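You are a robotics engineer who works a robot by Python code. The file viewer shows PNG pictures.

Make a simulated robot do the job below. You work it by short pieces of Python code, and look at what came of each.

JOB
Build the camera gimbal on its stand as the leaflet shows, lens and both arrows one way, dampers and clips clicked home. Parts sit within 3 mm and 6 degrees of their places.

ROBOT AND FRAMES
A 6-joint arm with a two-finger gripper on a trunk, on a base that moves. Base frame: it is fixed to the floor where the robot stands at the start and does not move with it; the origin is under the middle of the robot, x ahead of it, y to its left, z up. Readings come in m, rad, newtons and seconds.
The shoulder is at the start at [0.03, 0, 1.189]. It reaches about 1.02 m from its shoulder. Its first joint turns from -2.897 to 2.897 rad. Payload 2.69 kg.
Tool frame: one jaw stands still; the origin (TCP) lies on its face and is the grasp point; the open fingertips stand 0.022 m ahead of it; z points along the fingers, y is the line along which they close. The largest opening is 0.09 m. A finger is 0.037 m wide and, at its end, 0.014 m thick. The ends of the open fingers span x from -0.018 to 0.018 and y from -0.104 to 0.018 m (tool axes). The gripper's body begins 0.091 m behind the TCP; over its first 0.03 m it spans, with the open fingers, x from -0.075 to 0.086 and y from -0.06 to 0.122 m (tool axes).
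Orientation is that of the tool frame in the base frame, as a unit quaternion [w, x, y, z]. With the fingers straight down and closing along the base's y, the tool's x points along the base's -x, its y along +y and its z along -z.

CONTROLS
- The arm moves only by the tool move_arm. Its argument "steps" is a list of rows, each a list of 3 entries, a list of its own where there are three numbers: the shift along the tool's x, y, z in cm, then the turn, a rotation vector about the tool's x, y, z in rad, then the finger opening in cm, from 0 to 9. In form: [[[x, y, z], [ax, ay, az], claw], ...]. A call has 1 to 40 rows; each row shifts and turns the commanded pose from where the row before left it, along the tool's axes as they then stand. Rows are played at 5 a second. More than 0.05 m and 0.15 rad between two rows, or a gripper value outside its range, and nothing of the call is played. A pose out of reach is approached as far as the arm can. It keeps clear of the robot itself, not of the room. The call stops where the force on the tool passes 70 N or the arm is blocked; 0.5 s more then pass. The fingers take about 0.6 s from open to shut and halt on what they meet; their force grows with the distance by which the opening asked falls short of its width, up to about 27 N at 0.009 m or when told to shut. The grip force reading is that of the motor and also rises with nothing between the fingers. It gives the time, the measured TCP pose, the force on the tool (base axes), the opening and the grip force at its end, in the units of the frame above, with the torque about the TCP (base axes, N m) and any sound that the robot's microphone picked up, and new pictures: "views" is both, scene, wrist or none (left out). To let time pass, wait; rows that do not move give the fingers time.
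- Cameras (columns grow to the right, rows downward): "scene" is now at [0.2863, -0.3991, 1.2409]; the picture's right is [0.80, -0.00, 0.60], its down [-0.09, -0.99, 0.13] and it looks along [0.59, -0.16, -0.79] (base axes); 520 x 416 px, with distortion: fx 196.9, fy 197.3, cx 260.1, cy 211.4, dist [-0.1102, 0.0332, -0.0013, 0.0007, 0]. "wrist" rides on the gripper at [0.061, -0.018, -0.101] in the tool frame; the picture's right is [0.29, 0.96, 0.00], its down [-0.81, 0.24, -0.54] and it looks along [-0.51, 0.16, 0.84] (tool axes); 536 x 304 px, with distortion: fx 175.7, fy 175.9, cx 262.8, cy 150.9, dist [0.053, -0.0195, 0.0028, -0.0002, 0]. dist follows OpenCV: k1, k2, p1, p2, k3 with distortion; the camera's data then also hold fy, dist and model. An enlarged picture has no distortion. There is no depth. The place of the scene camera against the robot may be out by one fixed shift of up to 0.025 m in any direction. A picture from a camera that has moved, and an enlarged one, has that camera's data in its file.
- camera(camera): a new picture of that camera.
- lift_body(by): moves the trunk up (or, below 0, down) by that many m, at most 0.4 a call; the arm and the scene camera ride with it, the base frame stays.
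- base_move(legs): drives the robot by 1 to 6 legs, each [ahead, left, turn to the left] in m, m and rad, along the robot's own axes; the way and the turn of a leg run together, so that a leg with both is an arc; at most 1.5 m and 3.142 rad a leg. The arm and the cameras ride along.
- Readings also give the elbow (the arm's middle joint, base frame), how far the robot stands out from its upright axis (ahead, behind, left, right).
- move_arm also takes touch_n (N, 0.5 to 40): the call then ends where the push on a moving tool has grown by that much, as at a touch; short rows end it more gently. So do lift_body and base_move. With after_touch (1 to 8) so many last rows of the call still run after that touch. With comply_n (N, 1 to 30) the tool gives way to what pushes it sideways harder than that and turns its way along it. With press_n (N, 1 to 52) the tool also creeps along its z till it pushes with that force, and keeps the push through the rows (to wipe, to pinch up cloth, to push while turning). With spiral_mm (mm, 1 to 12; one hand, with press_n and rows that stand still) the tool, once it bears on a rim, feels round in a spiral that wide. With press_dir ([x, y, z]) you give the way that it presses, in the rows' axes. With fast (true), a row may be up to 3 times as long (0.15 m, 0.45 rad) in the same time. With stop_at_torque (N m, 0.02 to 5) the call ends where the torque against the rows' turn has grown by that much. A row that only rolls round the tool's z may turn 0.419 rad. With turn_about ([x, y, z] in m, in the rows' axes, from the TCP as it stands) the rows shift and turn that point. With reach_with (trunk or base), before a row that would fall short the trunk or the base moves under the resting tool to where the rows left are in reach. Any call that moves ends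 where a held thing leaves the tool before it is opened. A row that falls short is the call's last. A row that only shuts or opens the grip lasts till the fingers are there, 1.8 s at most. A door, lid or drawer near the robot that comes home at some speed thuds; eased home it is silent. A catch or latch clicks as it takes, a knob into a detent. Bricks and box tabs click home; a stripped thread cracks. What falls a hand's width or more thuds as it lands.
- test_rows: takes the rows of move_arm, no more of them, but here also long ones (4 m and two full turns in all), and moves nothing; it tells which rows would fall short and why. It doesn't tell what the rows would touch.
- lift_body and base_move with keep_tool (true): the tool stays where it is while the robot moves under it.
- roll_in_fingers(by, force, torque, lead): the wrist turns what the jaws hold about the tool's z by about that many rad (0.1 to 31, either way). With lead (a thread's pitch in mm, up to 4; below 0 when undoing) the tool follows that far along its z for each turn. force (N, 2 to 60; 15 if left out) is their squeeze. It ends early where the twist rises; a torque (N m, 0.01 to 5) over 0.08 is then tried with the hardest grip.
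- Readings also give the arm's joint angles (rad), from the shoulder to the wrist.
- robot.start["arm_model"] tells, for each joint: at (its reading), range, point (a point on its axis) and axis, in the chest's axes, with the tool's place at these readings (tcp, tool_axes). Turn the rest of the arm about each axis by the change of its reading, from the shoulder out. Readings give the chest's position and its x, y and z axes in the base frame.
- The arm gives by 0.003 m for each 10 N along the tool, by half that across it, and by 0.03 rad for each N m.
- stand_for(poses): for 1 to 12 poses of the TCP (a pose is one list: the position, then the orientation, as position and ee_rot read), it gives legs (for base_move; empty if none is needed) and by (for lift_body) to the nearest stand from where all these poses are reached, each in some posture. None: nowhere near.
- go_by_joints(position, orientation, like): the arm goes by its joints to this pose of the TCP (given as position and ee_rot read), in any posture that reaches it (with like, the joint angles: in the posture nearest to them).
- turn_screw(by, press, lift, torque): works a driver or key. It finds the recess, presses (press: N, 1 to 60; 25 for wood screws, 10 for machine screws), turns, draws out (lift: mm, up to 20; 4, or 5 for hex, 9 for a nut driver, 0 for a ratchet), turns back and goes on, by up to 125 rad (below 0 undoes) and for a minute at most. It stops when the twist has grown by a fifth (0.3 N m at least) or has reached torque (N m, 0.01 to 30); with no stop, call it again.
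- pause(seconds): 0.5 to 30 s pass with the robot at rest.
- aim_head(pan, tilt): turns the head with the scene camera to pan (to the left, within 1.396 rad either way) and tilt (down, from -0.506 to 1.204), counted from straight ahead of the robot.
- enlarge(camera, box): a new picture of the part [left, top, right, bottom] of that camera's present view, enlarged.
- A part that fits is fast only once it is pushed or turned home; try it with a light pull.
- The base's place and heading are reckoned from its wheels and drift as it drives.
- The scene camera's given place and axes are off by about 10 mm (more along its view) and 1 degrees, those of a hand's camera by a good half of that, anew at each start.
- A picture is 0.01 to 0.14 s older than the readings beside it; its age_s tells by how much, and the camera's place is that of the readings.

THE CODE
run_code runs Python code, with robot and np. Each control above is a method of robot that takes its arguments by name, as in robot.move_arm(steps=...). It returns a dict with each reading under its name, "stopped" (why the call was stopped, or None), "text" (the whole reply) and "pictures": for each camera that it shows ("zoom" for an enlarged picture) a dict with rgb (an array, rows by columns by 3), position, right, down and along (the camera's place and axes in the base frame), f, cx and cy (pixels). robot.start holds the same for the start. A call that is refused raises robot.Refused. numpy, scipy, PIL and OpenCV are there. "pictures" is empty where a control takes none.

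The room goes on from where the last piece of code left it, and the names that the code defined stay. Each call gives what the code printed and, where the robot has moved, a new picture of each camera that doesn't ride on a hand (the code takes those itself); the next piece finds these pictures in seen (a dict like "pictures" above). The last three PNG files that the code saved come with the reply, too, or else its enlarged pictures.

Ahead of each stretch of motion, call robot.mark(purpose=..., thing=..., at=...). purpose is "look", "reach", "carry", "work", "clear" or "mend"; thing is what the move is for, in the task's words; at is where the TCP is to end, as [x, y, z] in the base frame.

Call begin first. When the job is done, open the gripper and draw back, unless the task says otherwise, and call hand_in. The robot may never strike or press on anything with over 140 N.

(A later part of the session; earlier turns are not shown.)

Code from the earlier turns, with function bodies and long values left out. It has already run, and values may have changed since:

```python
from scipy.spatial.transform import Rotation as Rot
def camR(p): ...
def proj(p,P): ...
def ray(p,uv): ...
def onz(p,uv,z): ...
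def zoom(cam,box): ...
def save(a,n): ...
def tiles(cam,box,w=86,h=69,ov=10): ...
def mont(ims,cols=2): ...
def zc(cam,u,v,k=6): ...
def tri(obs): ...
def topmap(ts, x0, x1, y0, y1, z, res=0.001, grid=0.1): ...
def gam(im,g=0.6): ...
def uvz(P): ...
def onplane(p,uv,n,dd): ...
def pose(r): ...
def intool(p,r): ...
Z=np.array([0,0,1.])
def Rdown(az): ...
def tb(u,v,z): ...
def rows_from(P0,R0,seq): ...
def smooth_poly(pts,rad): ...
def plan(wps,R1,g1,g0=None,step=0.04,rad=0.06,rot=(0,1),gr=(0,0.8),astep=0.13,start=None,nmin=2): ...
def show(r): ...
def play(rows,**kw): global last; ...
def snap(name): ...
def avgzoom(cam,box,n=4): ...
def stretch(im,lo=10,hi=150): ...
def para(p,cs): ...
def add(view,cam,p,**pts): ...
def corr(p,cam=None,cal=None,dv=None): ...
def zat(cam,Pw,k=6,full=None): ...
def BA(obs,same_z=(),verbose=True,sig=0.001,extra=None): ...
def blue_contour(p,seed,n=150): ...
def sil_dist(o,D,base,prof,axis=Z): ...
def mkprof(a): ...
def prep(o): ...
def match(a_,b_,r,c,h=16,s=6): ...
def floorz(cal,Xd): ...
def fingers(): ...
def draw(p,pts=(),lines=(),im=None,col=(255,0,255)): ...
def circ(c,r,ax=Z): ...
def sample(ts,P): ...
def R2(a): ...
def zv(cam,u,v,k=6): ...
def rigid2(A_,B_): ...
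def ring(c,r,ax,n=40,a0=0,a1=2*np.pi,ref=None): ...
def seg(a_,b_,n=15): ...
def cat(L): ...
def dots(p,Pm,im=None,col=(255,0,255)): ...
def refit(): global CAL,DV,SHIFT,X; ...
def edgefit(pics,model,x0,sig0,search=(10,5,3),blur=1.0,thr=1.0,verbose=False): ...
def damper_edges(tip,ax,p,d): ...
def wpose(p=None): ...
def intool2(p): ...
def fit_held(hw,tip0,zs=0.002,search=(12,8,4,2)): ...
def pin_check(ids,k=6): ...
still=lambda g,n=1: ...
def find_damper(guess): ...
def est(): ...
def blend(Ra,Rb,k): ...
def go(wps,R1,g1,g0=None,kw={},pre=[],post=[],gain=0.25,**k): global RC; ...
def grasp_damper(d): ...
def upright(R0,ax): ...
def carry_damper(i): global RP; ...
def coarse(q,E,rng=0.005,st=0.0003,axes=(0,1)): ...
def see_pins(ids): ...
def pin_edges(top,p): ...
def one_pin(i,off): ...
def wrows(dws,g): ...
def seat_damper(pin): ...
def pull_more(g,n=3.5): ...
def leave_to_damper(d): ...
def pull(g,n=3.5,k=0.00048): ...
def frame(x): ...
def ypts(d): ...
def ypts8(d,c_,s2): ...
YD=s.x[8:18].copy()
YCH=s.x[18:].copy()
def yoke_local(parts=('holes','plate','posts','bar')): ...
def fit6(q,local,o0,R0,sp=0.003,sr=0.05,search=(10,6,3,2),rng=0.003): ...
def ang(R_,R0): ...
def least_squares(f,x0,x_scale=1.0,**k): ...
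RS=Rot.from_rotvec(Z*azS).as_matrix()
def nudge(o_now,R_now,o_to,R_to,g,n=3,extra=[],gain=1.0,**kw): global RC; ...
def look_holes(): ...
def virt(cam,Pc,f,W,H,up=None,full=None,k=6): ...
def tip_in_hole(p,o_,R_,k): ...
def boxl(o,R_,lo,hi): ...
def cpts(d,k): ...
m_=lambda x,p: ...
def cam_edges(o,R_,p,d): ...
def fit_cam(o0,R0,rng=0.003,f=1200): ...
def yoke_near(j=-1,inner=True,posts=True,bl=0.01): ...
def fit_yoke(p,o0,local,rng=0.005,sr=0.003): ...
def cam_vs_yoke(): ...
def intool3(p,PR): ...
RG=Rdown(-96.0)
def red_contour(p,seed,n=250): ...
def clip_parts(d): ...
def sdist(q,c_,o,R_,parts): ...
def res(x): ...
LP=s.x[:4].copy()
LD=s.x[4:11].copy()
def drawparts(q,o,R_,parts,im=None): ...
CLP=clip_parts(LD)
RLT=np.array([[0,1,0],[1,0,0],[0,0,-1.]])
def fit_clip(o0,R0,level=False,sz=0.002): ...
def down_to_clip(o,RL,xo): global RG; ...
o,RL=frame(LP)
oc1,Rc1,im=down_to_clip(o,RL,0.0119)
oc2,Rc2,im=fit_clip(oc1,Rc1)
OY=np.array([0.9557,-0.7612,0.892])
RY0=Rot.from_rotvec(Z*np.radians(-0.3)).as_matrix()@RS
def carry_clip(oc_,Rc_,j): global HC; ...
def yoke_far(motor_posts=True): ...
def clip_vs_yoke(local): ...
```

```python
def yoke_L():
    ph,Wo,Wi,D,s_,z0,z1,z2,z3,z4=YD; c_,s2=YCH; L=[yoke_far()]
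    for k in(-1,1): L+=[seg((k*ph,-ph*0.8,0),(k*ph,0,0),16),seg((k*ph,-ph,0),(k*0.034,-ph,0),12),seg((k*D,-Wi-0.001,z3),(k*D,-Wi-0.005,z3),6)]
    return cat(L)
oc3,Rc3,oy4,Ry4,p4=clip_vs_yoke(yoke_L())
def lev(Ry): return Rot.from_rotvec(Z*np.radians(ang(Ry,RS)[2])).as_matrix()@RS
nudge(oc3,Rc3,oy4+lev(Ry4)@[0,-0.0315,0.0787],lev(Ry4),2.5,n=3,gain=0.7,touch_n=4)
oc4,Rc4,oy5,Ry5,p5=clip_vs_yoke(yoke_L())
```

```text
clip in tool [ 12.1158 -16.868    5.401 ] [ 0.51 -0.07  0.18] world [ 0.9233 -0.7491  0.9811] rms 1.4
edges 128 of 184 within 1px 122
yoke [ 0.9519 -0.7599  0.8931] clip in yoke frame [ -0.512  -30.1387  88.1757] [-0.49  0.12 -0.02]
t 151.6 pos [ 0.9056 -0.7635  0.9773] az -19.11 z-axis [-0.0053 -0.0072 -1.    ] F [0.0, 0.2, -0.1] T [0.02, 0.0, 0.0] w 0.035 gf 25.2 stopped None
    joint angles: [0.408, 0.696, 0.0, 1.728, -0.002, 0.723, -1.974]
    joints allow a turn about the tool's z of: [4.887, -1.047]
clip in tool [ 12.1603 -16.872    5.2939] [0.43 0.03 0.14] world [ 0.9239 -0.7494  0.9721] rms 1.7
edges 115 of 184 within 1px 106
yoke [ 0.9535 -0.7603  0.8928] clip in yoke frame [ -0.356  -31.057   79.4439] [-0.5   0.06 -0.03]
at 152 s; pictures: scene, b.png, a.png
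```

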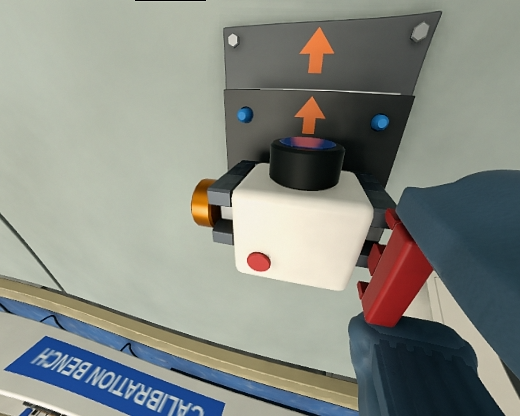

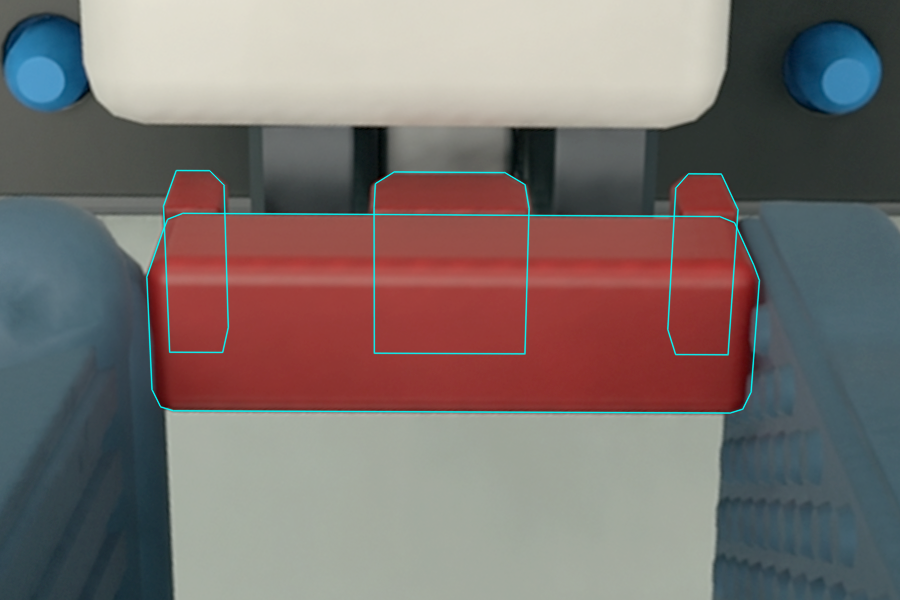

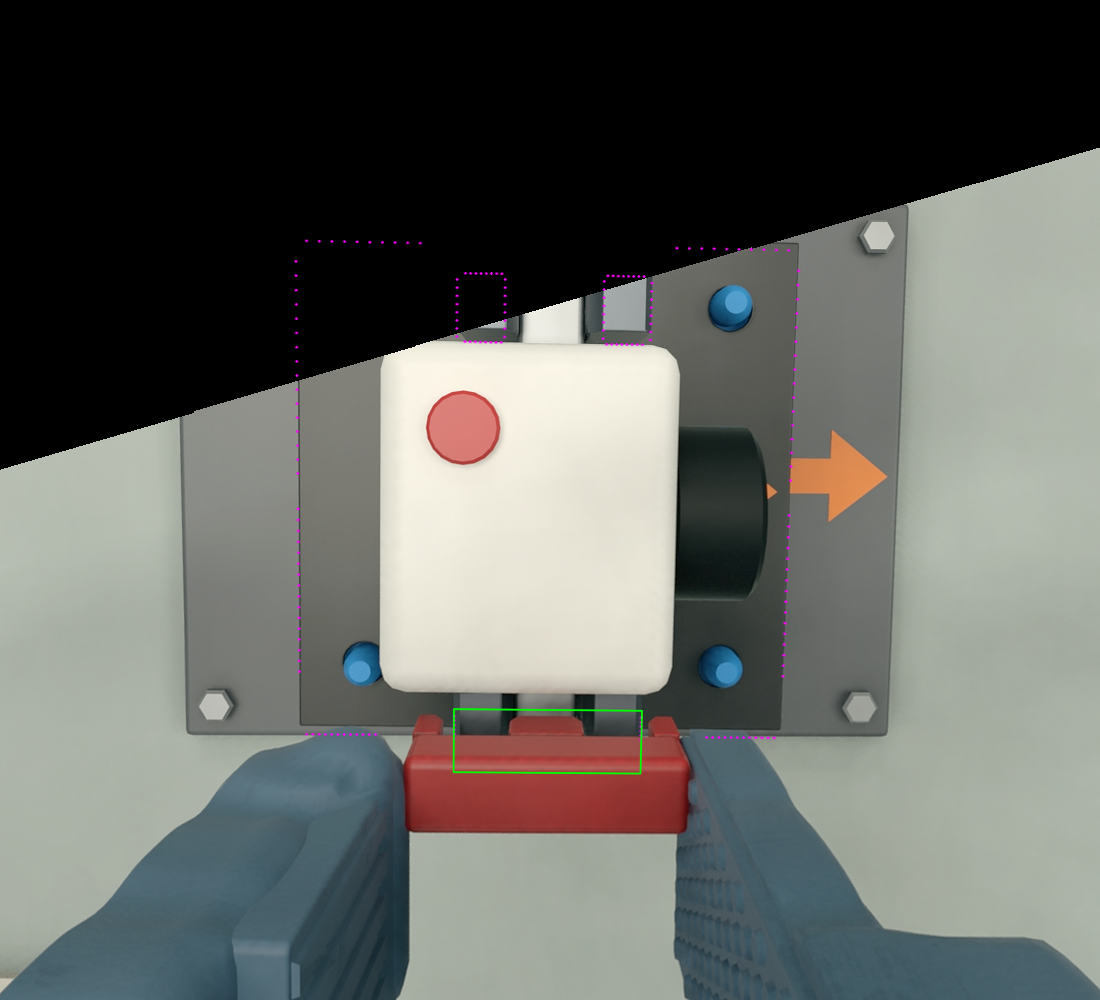

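```python
def clip_vs_yoke(local,o0,rng=0.0006,j=-1):
    P,R=wpose(); o_,R_,im=fit_clip(P+R@HC[0],R@HC[1]); save(im,'b.png')
    p=virt('wrist',OY+Z*0.04,900,1100,1000,up=R[:,2]+R[:,0])
    oy_,Ry_,im2=fit_yoke(p,o0,local,rng=rng)
    L=boxl(oy_,Ry_,[-YD[3],j*YD[1],YD[9]-1e-4],[YD[3],j*YD[2],YD[9]])
    save(draw(p,[],L,im2,(0,255,0)),'a.png')
    print('yoke',oy_,'clip in yoke frame',Ry_.T@(o_-oy_)*1000,ang(Ry_.T@R_,np.eye(3))); return o_,R_,oy_,Ry_,p
oc4,Rc4,oy5,Ry5,p5=clip_vs_yoke(yoke_L(),oy5+RS[:,1]*0.002)
```

```text
clip in tool [ 12.158  -16.8719   5.3032] [0.41 0.01 0.14] world [ 0.9239 -0.7494  0.9721] rms 1.7
edges 116 of 184 within 1px 115
yoke [ 0.9552 -0.7609  0.8929] clip in yoke frame [ -0.328  -33.1605  79.2849] [-0.28  0.05  0.03]
at 152 s; pictures: b.png, a.png
```

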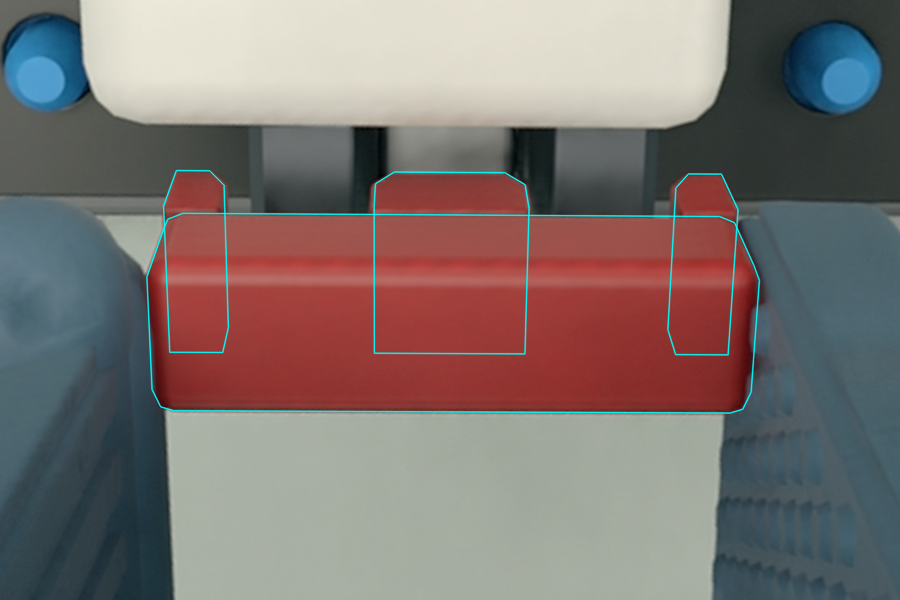

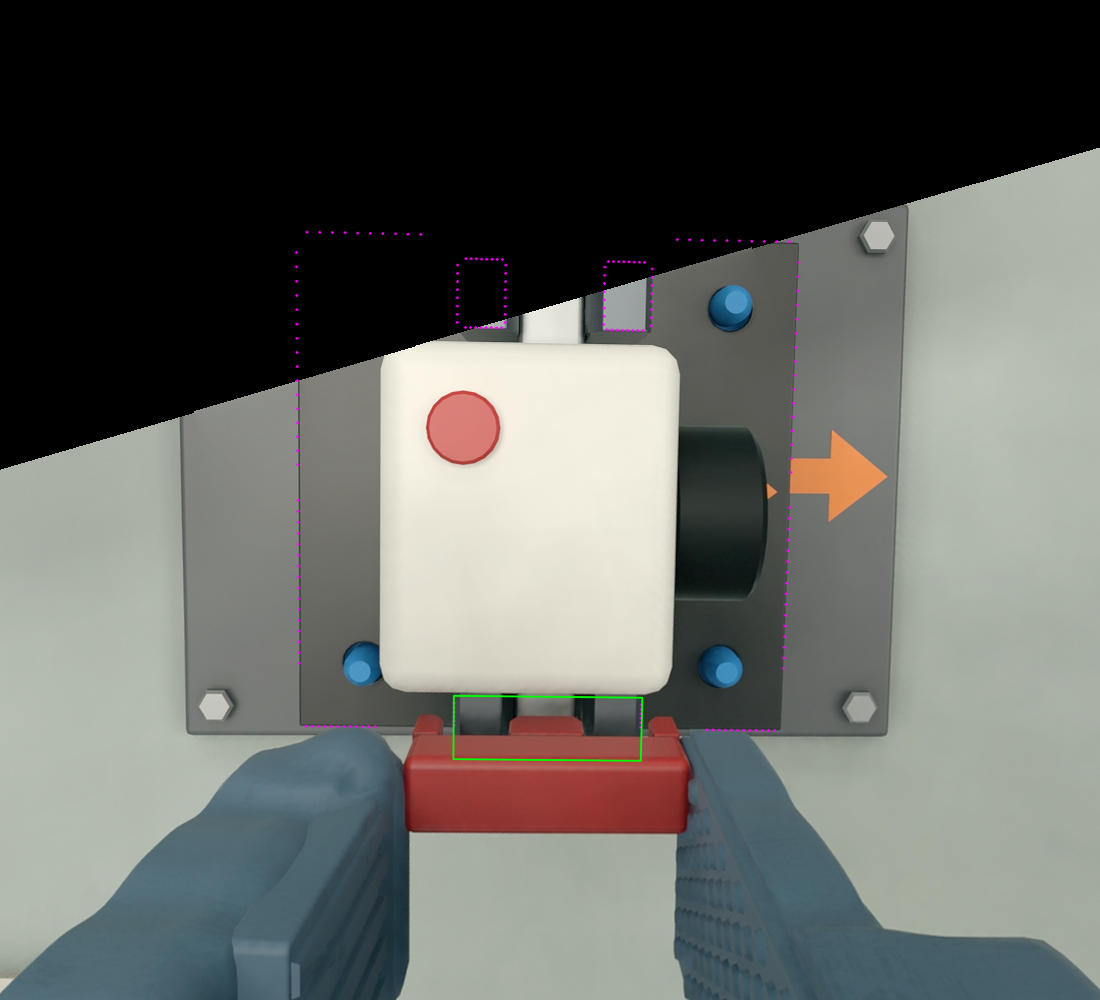

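```python
nudge(oc4,Rc4,oy5+lev(Ry5)@[0,-0.0315,0.0768],lev(Ry5),2.5,n=2,extra=[-Z*0.0016]*5,gain=0.5,touch_n=4)
oc5,Rc5,oy6,Ry6,p6=clip_vs_yoke(yoke_L(),oy5,0.0009)
```

```text
t 153.5 pos [ 0.9077 -0.7635  0.9682] az -19.11 z-axis [ 0.0003 -0.0102 -0.9999] F [0.1, -0.2, -0.6] T [0.0, 0.04, -0.01] w 0.035 gf 25.2 stopped None
    joint angles: [0.41, 0.714, 0.0, 1.731, -0.012, 0.702, -1.967]
    joints allow a turn about the tool's z of: [4.887, -1.047]
clip in tool [ 12.7753 -17.0532   4.8511] [-1.65 -6.95 -0.75] world [ 0.9262 -0.7516  0.9622] rms 5.8
edges 94 of 184 within 1px 88
yoke [ 0.9552 -0.7619  0.8923] clip in yoke frame [  0.0821 -30.8278  69.8211] [-6.76 -2.03  0.93]
at 154 s; pictures: scene, b.png, a.png
```

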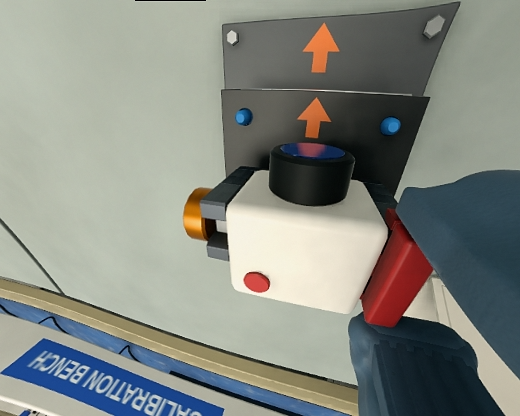

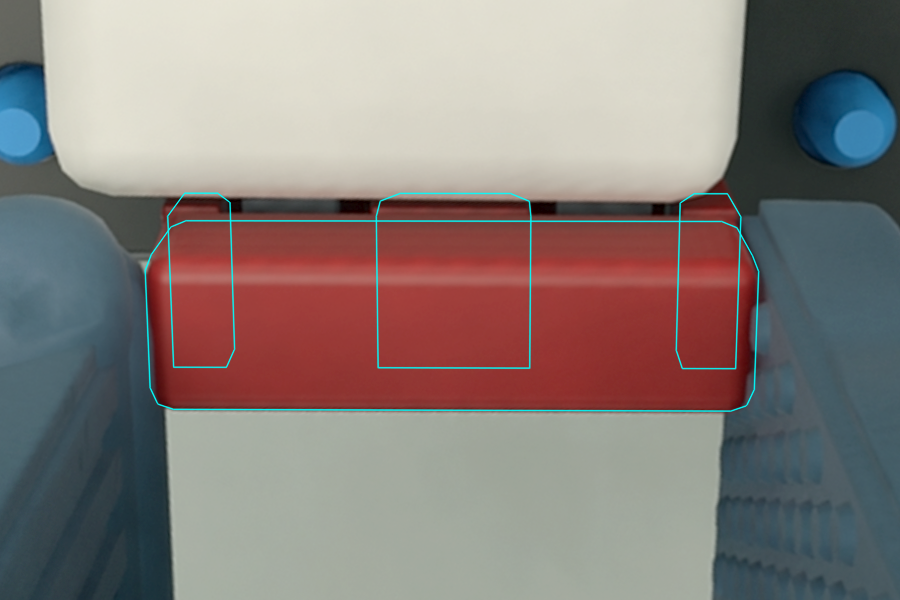

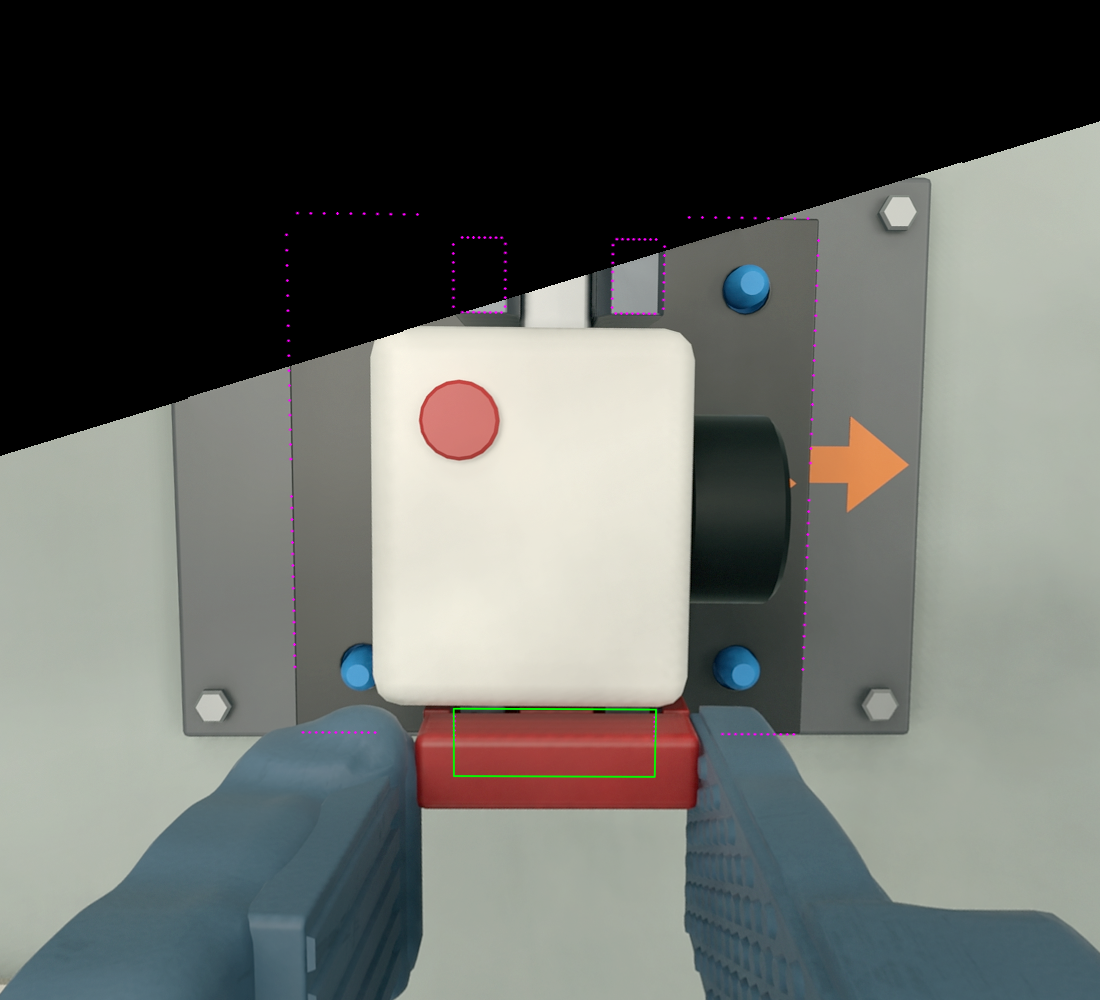

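```python
def held_vs_yoke(local,o0,rng=0.0009):
    P,R=wpose(); o_,R_=P+R@HC[0],R@HC[1]
    p=virt('wrist',OY+Z*0.04,900,1100,1000,up=R[:,2]+R[:,0])
    oy_,Ry_,im2=fit_yoke(p,o0,local,rng=rng)
    save(drawparts(corr(p),o_,R_,CLP[:1],im2),'a.png')
    print('yoke',oy_,'clip in yoke frame',Ry_.T@(o_-oy_)*1000,ang(Ry_.T@R_,np.eye(3))); return o_,R_,oy_,Ry_,p
robot.mark(purpose='work',thing='clip',at=(est()[0]-Z*0.001).tolist())
play(still(2.5,5),press_n=15)
_=held_vs_yoke(yoke_L(),oy6)
```

```text
t 154.8 pos [ 0.9074 -0.7637  0.9652] az -19.11 z-axis [ 0.0053 -0.0049 -1.    ] F [-1.3, -3.8, 15.1] T [0.07, -0.06, -0.02] w 0.035 gf 24.7 stopped None
    mean force: [-1.31, -2.27, 11.84]
    joint angles: [0.408, 0.721, 0.0, 1.728, -0.012, 0.691, -1.965]
    joints allow a turn about the tool's z of: [4.887, -1.047]
    heard: snap
edges 74 of 184 within 1px 71
yoke [ 0.9558 -0.7609  0.893 ] clip in yoke frame [  0.061  -33.1954  67.0088] [0.41 0.43 0.05]
at 155 s; pictures: scene, a.png
```

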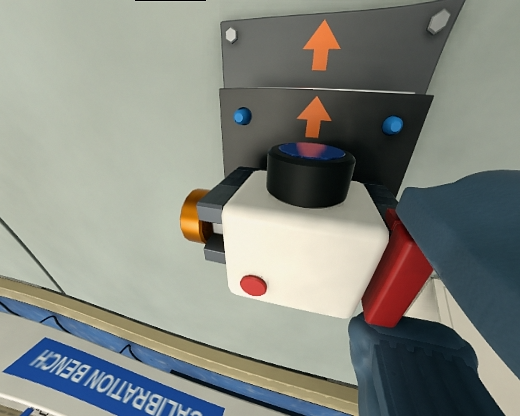

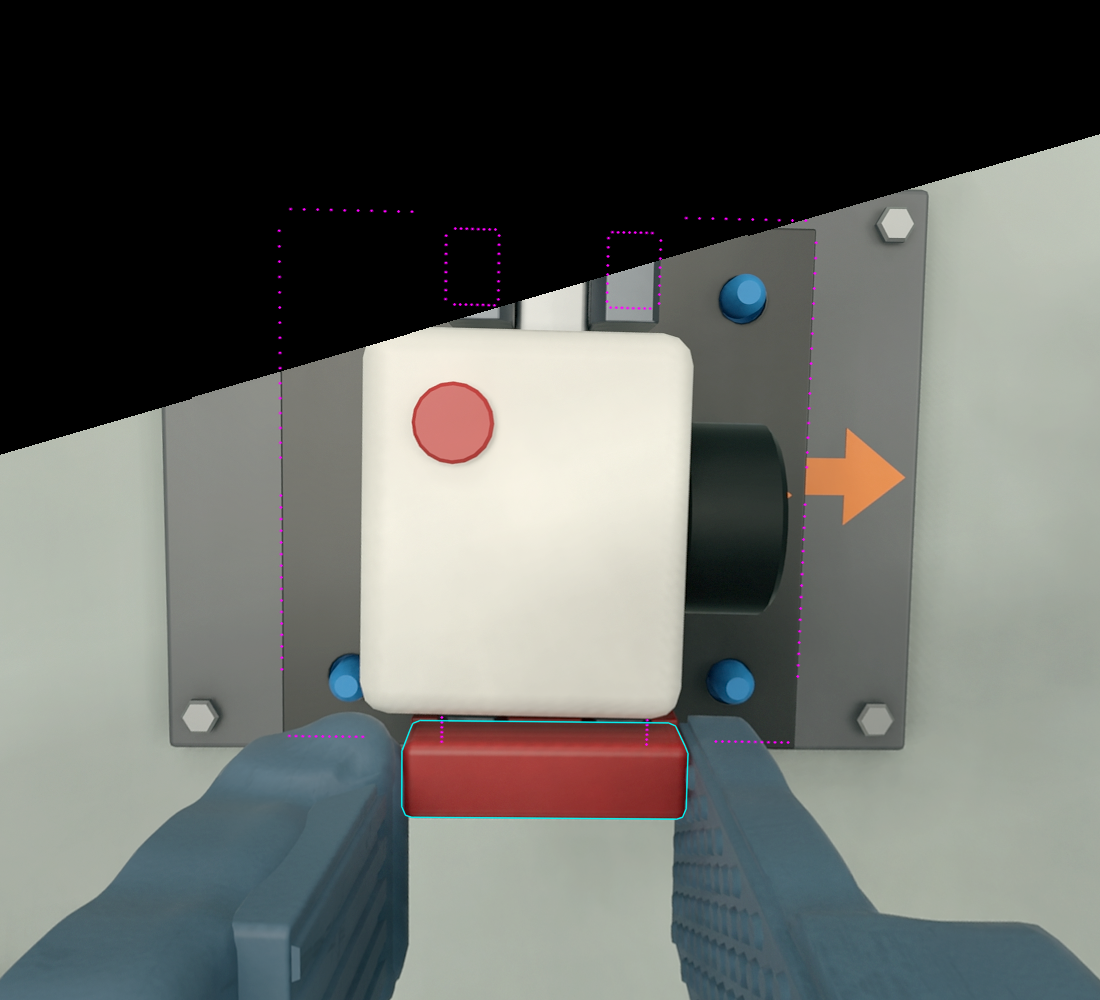

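```python
P,R=est()
robot.mark(purpose='clear',thing='clip',at=(P+Z*0.03).tolist())
play([[[0,0.06,-0.45],[0,0,0],2.5],[[0,0.02,0],[0,0,0],4.2],[[-0.05,0.2,-0.2],[0,0,0],4.8],[[-0.1,0.1,-1],[0,0,0],4.8],[[-0.3,0,-1.8],[0,0,0],4.8]])
oc=np.array([0.691,-0.657,0.841]); RL=Rot.from_rotvec(Z*np.radians(-103.9)).as_matrix(); RG=RL@RLT.T
g=oc-RG@[-0.0141,-0.018-0.004,0.0055]; hov=g+Z*0.04
robot.mark(purpose='reach',thing='clip',at=g.tolist())
P,R=est(); dr=hov-P; dr[2]=0; dr/=np.linalg.norm(dr)
go([np.r_[(P+dr*0.04)[:2],1.005],np.r_[(hov-dr*0.02)[:2],0.945],hov],RG,4.8,step=0.035,rad=0.06,gain=0.5)
oc1,Rc1,im=fit_clip(oc,RL,True); save(im,'a.png')
sv=virt('scene',OY+Z*0.02,2000,900,900,up=Z); save(sv,'b.png')
```

```text
t 156.4 pos [ 0.9012 -0.7661  0.9937] az -19.11 z-axis [ 0.0003 -0.0102 -0.9999] F [0.6, -1.2, -0.7] T [0.0, 0.01, 0.01] w 0.0479 gf 0.1 stopped None
    joint angles: [0.405, 0.66, 0.0, 1.747, -0.01, 0.738, -1.965]
    joints allow a turn about the tool's z of: [4.887, -1.047]
t 159.5 pos [ 0.7007 -0.6825  0.8855] az -14.01 z-axis [-0.0037  0.0025 -1.    ] F [0.0, 0.0, 0.1] T [0.0, 0.01, 0.0] w 0.0479 gf 0.0 stopped None
    joint angles: [0.01, 0.806, 0.0, 1.855, 0.007, 0.475, -1.672]
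    joints allow a turn about the tool's z of: [4.712, -1.222]
clip in tool [-15.4655 -20.4822  46.3021] [-0.08  0.17  0.64] world [ 0.6911 -0.6564  0.8397] rms 0.69
at 160 s; pictures: scene, a.png, b.png
```

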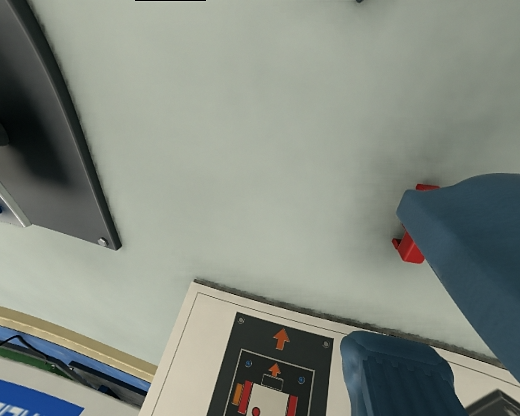

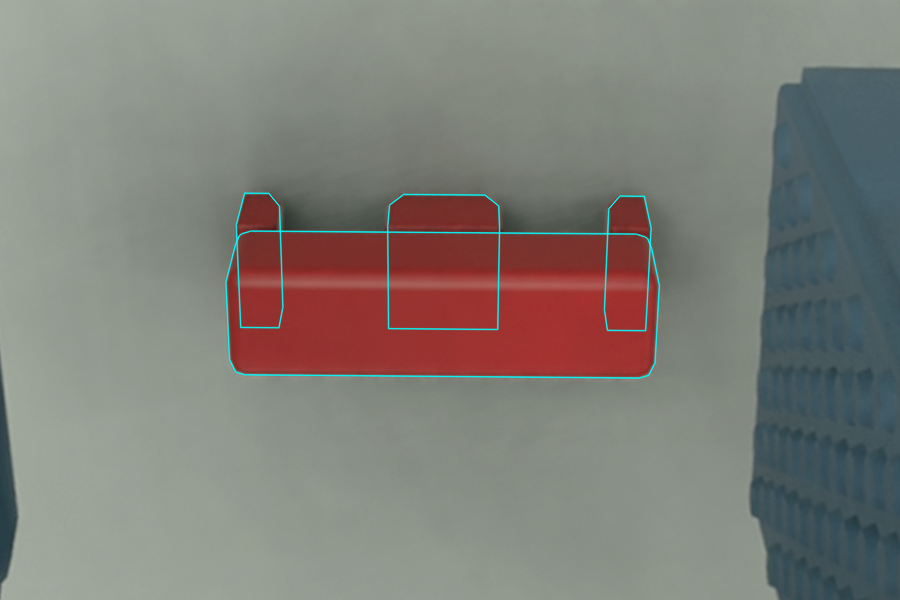

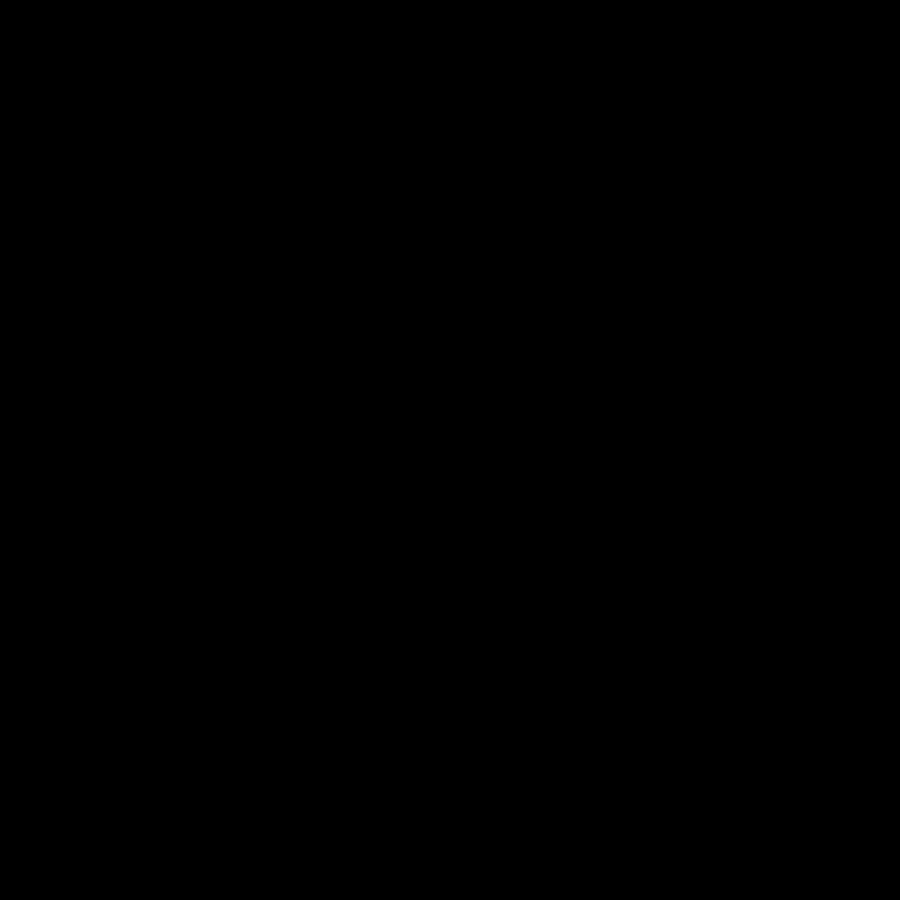

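```python
oc1,Rc1,im0=down_to_clip(oc1,Rc1,-0.0143)
P,R=wpose(); t=R.T@(oc1-P); c_=np.array([t[0]+0.0143,t[1]+0.018,t[2]-0.0057])*100; print(c_); assert np.abs(c_).max()<0.45
play([[(c_/2).tolist(),[0,0,0],4.2],[(c_/2).tolist(),[0,0,0],3.8],[[0,0,0],[0,0,0],3.4],[[0,0,0],[0,0,0],2.5]])
oc2,Rc2,im=fit_clip(oc1,Rc1); save(mont([im0,im]),'a.png')
```

```text
[ 0.6995 -0.681   0.8463]
t 161.1 pos [ 0.6996 -0.683   0.8465] az -14.70 z-axis [-0.0022 -0.0017 -1.    ] F [1.1, 0.3, -0.3] T [0.02, 0.04, -0.02] w 0.0479 gf 0.0 stopped None
    joint angles: [0.009, 0.888, 0.0, 1.836, 0.007, 0.414, -1.662]
    joints allow a turn about the tool's z of: [4.538, -1.222]
clip in tool [-14.6476 -21.7353   6.5333] [-0.02  0.06  0.05] world [ 0.6912 -0.6556  0.8398] rms 1.22
[-0.0348 -0.3735  0.0833]
t 162.3 pos [ 0.6999 -0.6779  0.8459] az -14.70 z-axis [-0.0025 -0.0037 -1.    ] F [0.1, 0.2, -0.1] T [0.03, -0.02, -0.02] w 0.0347 gf 25.0 stopped None
    mean force: [-0.32, -0.16, -0.06]
    joint angles: [0.007, 0.895, 0.0, 1.822, 0.007, 0.426, -1.66]
    joints allow a turn about the tool's z of: [4.538, -1.222]
clip in tool [-14.099  -17.0067   6.0173] [0.08 0.4  0.33] world [ 0.6902 -0.6579  0.841 ] rms 1.32
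at 162 s; pictures: scene, a.png
```

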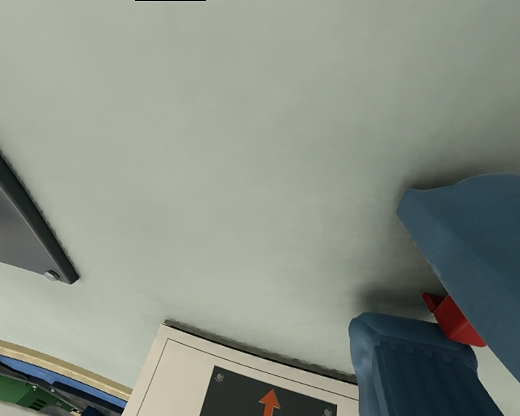

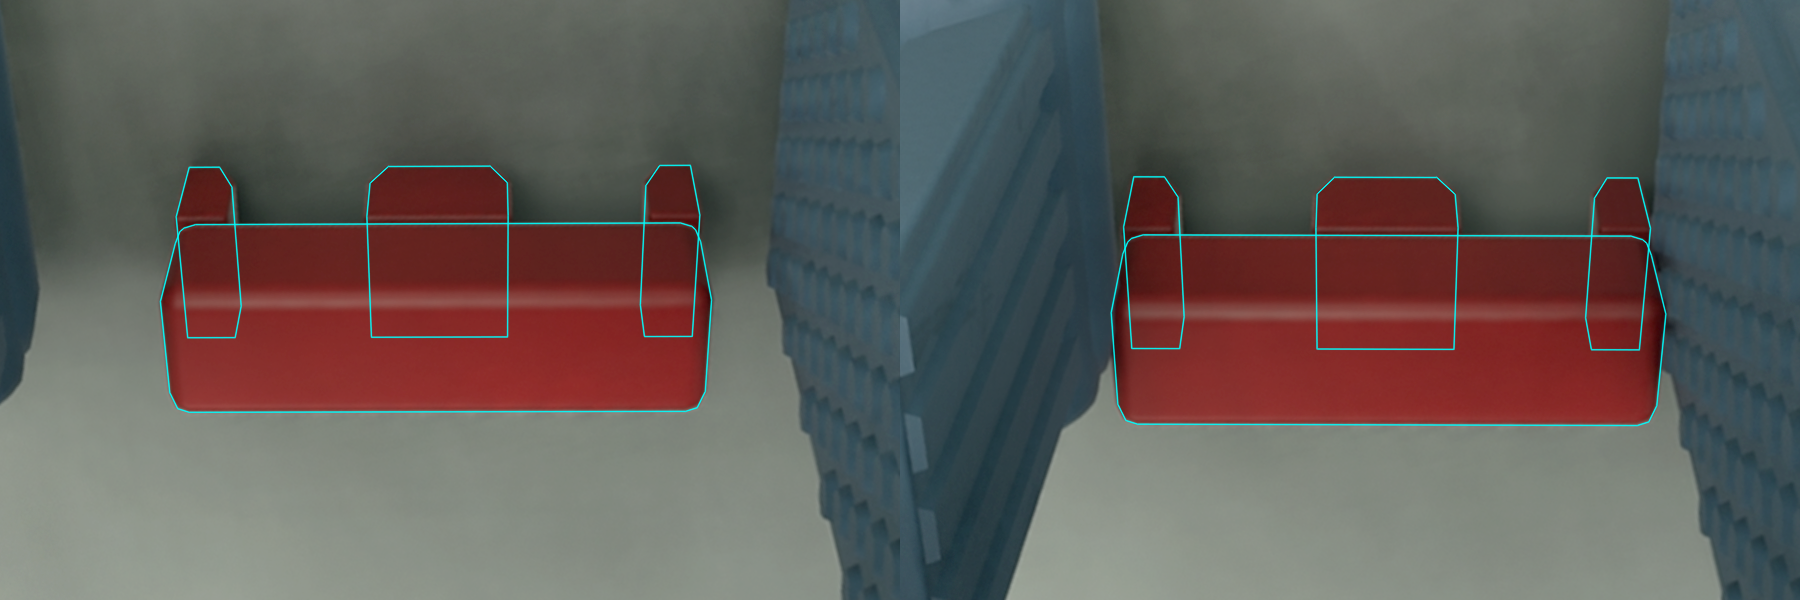

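```python
OY=np.array([0.9545,-0.7608,0.8928])
carry_clip(oc2,Rc2,1)
def yoke_R(posts=True):
    ph,Wo,Wi,D,s_,z0,z1,z2,z3,z4=YD; c_,s2=YCH; L=[seg((-ph*0.6,ph,0),(ph*0.6,ph,0),24)]
    for k in(-1,1):
        L+=[seg((k*ph,ph,0),(k*ph,0.035,0),8),ring(np.array([k*0.03775,0.03775,0.0063]),0.00228,Z,12)]
        if posts: L+=[seg((k*s2,Wo,z4),(k*(D-c_),Wo,z4),8),seg((k*s2,Wi+0.003,z4),(k*s2,Wo,z4),6),seg((k*D,Wi+0.003,z3),(k*D,Wo,z3),6)]
    return cat(L)
oc3,Rc3,oy4,Ry4,p4=clip_vs_yoke(yoke_R(),OY,0.004,1)
```

```text
t 166.3 pos [ 0.9919 -0.7912  0.9879] az -18.76 z-axis [-0.0062 -0.001  -1.    ] F [-0.3, -0.9, 0.1] T [0.02, 0.01, -0.02] w 0.0347 gf 24.8 stopped None
    joint angles: [0.546, 0.757, 0.0, 1.567, 0.005, 0.822, -2.124]
    joints allow a turn about the tool's z of: [5.061, -0.873]
clip in tool [-14.1757 -16.9853   6.0388] [-0.64  1.15 -0.8 ] world [ 0.9846 -0.7694  0.9829] rms 9.21
edges 101 of 104 within 1px 88
yoke [ 0.9567 -0.7613  0.8932] clip in yoke frame [-1.4095 29.3413 89.5903] [ 0.48 -0.72  1.42]
at 166 s; pictures: scene, b.png, a.png
```

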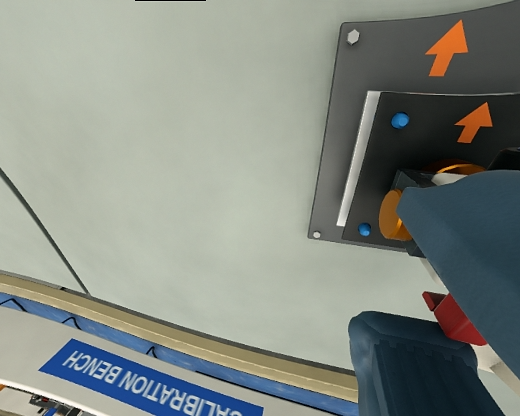

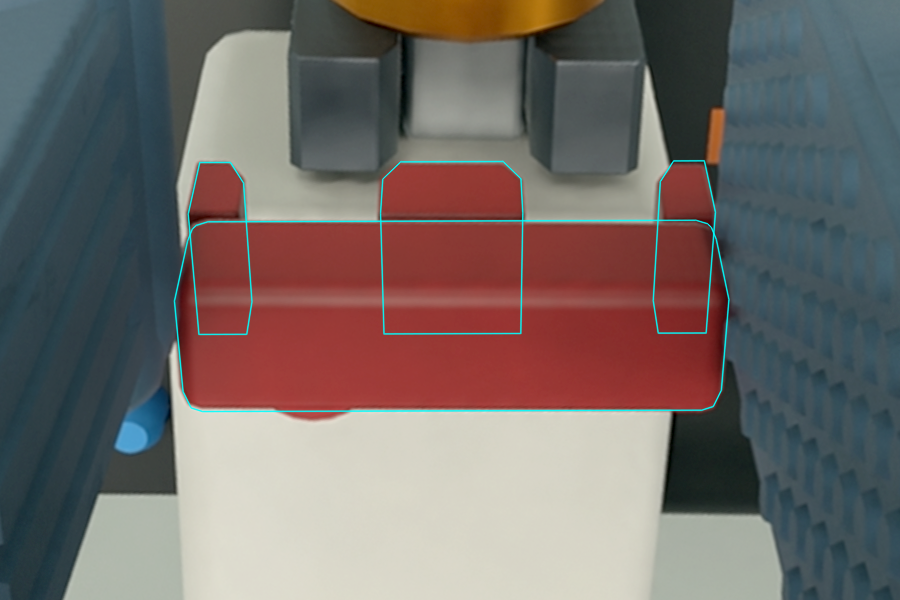

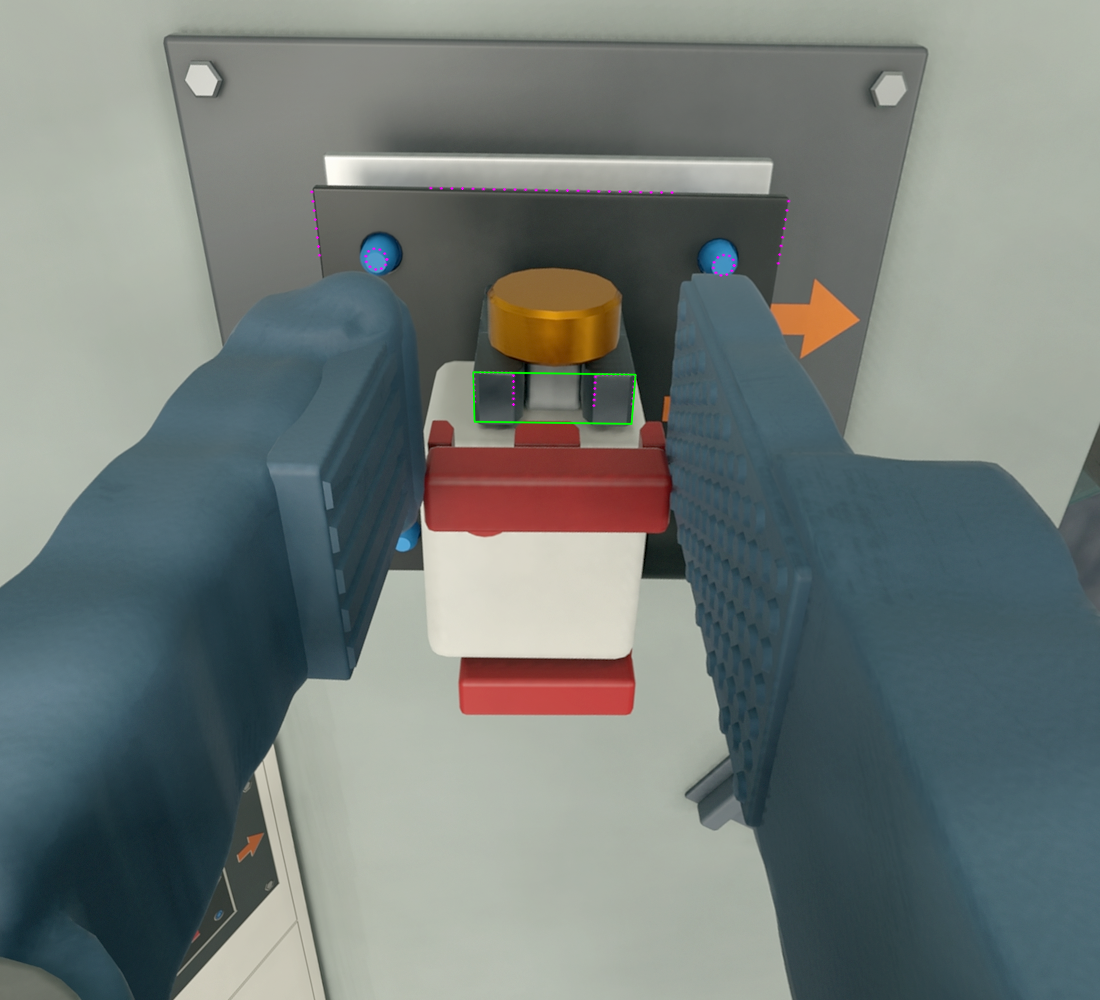

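```python
def yoke_R(posts=True):
    ph,Wo,Wi,D,s_,z0,z1,z2,z3,z4=YD; c_,s2=YCH; L=[seg((-ph*0.9,ph,-0.003),(ph*0.9,ph,-0.003),24)]
    for k in(-1,1):
        L+=[seg((k*ph,ph,0),(k*ph,0.035,0),8)]
        if posts: L+=[seg((k*s2,Wo,z4),(k*(D-c_),Wo,z4),12),seg((k*s2,Wi+0.005,z4),(k*s2,Wo,z4),6),seg((k*D,Wi+0.005,z3),(k*D,Wo,z3),6)]
        L+=[seg((k*D,Wo,0.03),(k*D,Wo,0.048),8)]
    return cat(L)
oc3,Rc3,oy4,Ry4,p4=held_vs_yoke(yoke_R(),oy4)
nudge(oc3,Rc3,oy4+lev(Ry4)@[0,0.0316,0.0795],lev(Ry4),2.5,n=3,gain=0.7,touch_n=4)
oc4,Rc4,oy5,Ry5,p5=held_vs_yoke(yoke_R(),oy4,0.003)
P,R=wpose(); _,_,im=fit_clip(P+R@HC[0],R@HC[1]); save(im,'b.png')
```

```text
edges 104 of 104 within 1px 100
yoke [ 0.9561 -0.761   0.8935] clip in yoke frame [-1.4542 29.1743 89.6436] [ 0.33 -0.06  0.38]
t 167.2 pos [ 0.9931 -0.7945  0.9775] az -18.76 z-axis [-0.0062 -0.001  -1.    ] F [-0.1, -0.2, -0.4] T [0.01, -0.02, 0.0] w 0.0347 gf 24.7 stopped None
    joint angles: [0.55, 0.771, 0.0, 1.573, 0.005, 0.803, -2.128]
    joints allow a turn about the tool's z of: [5.061, -0.873]
edges 104 of 104 within 1px 101
yoke [ 0.9568 -0.7602  0.8928] clip in yoke frame [ 0.1898 30.4305 79.6843] [ 0.28 -0.04  0.28]
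clip in tool [-14.2453 -16.893    5.9137] [-0.01  1.71 -0.61] world [ 0.9859 -0.7706  0.9723] rms 24.22
at 167 s; pictures: scene, a.png, b.png
```

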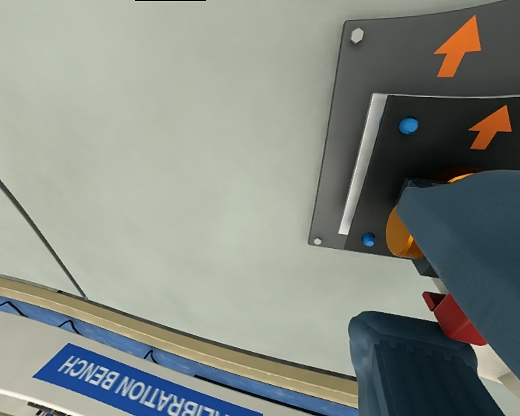

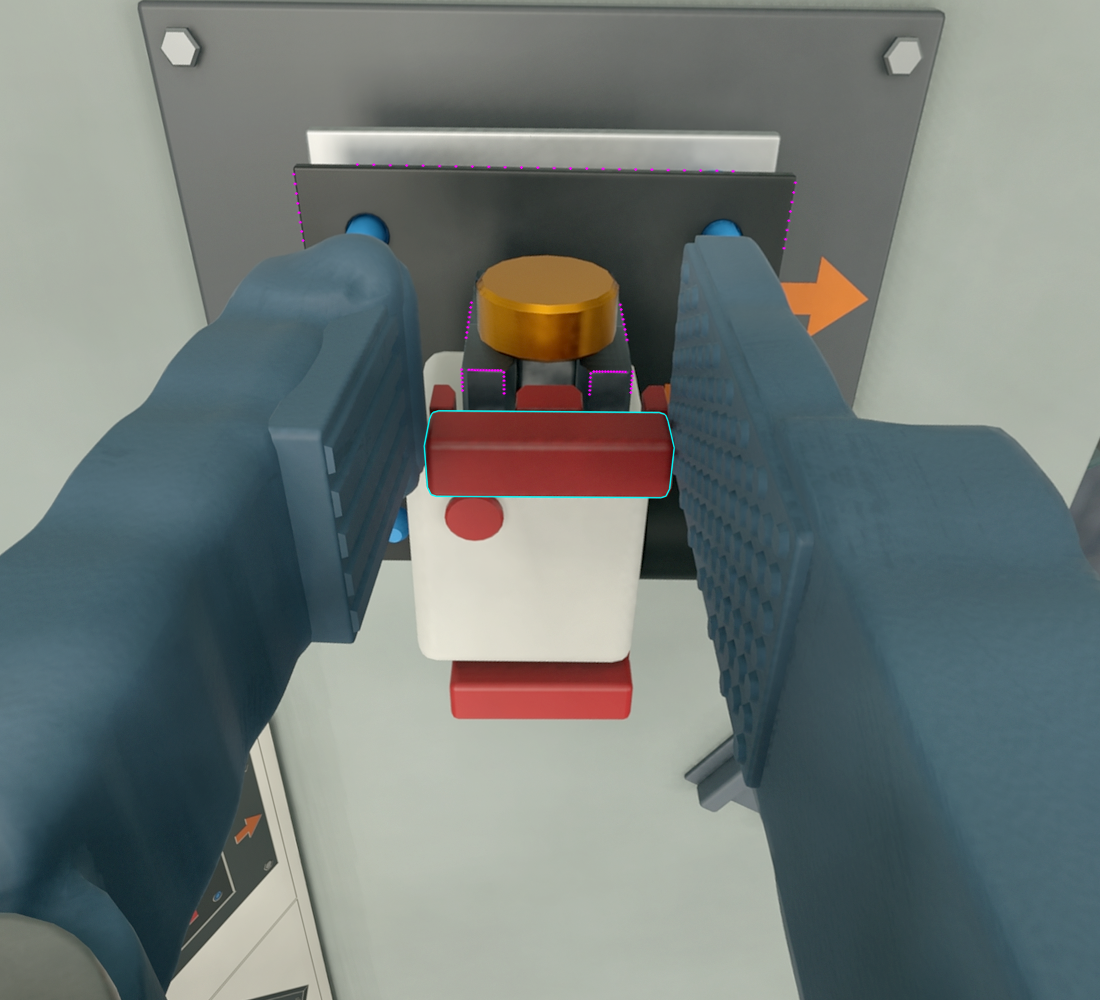

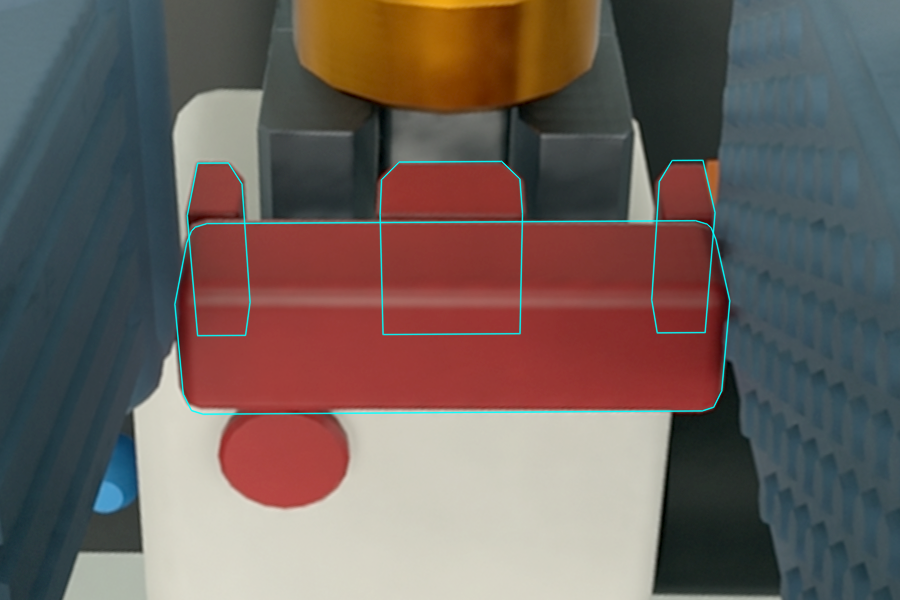

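```python
nudge(oc4,Rc4,oy5+lev(Ry5)@[0,0.0310,0.0772],lev(Ry5),2.5,n=2,extra=[-Z*0.0016]*5,gain=0.3,touch_n=4)
oc5,Rc5,oy6,Ry6,p6=held_vs_yoke(yoke_R(False),oy5,0.003)
t=Ry6.T@(oc5-oy6)
if t[2]<0.0715:
    robot.mark(purpose='work',thing='clip',at=(est()[0]-Z*0.002).tolist())
    play(still(2.5,5),press_n=15)
    _=held_vs_yoke(yoke_R(False),oy6,0.003)
P,R=wpose(); save(gam(virt('wrist',P+R@HC[0]-Z*0.01,2000,900,600,up=R[:,2]+R[:,0]),0.7),'b.png')
```

```text
t 169.0 pos [ 0.9931 -0.7939  0.9681] az -19.22 z-axis [-0.0089  0.0076 -0.9999] F [-1.0, -0.1, -0.1] T [-0.01, -0.02, 0.02] w 0.0347 gf 25.1 stopped None
    joint angles: [0.552, 0.785, 0.0, 1.578, 0.014, 0.778, -2.128]
    joints allow a turn about the tool's z of: [5.061, -0.873]
edges 55 of 56 within 1px 55
yoke [ 0.9564 -0.7617  0.8929] clip in yoke frame [-0.3223 30.4868 69.6236] [-0.08  0.34 -0.17]
t 170.1 pos [ 0.9917 -0.793   0.965 ] az -19.11 z-axis [-0.0085  0.0095 -0.9999] F [-3.5, -1.4, 15.4] T [0.08, 0.18, 0.05] w 0.0347 gf 24.5 stopped None
    mean force: [-3.04, -1.53, 11.31]
    joint angles: [0.553, 0.796, 0.0, 1.571, 0.021, 0.773, -2.136]
    joints allow a turn about the tool's z of: [5.061, -0.873]
    heard: snap
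edges 55 of 56 within 1px 55
yoke [ 0.9572 -0.7605  0.8931] clip in yoke frame [-0.0337 30.0494 66.3438] [-0.17  0.55 -0.07]
at 170 s; pictures: scene, a.png, b.png
```

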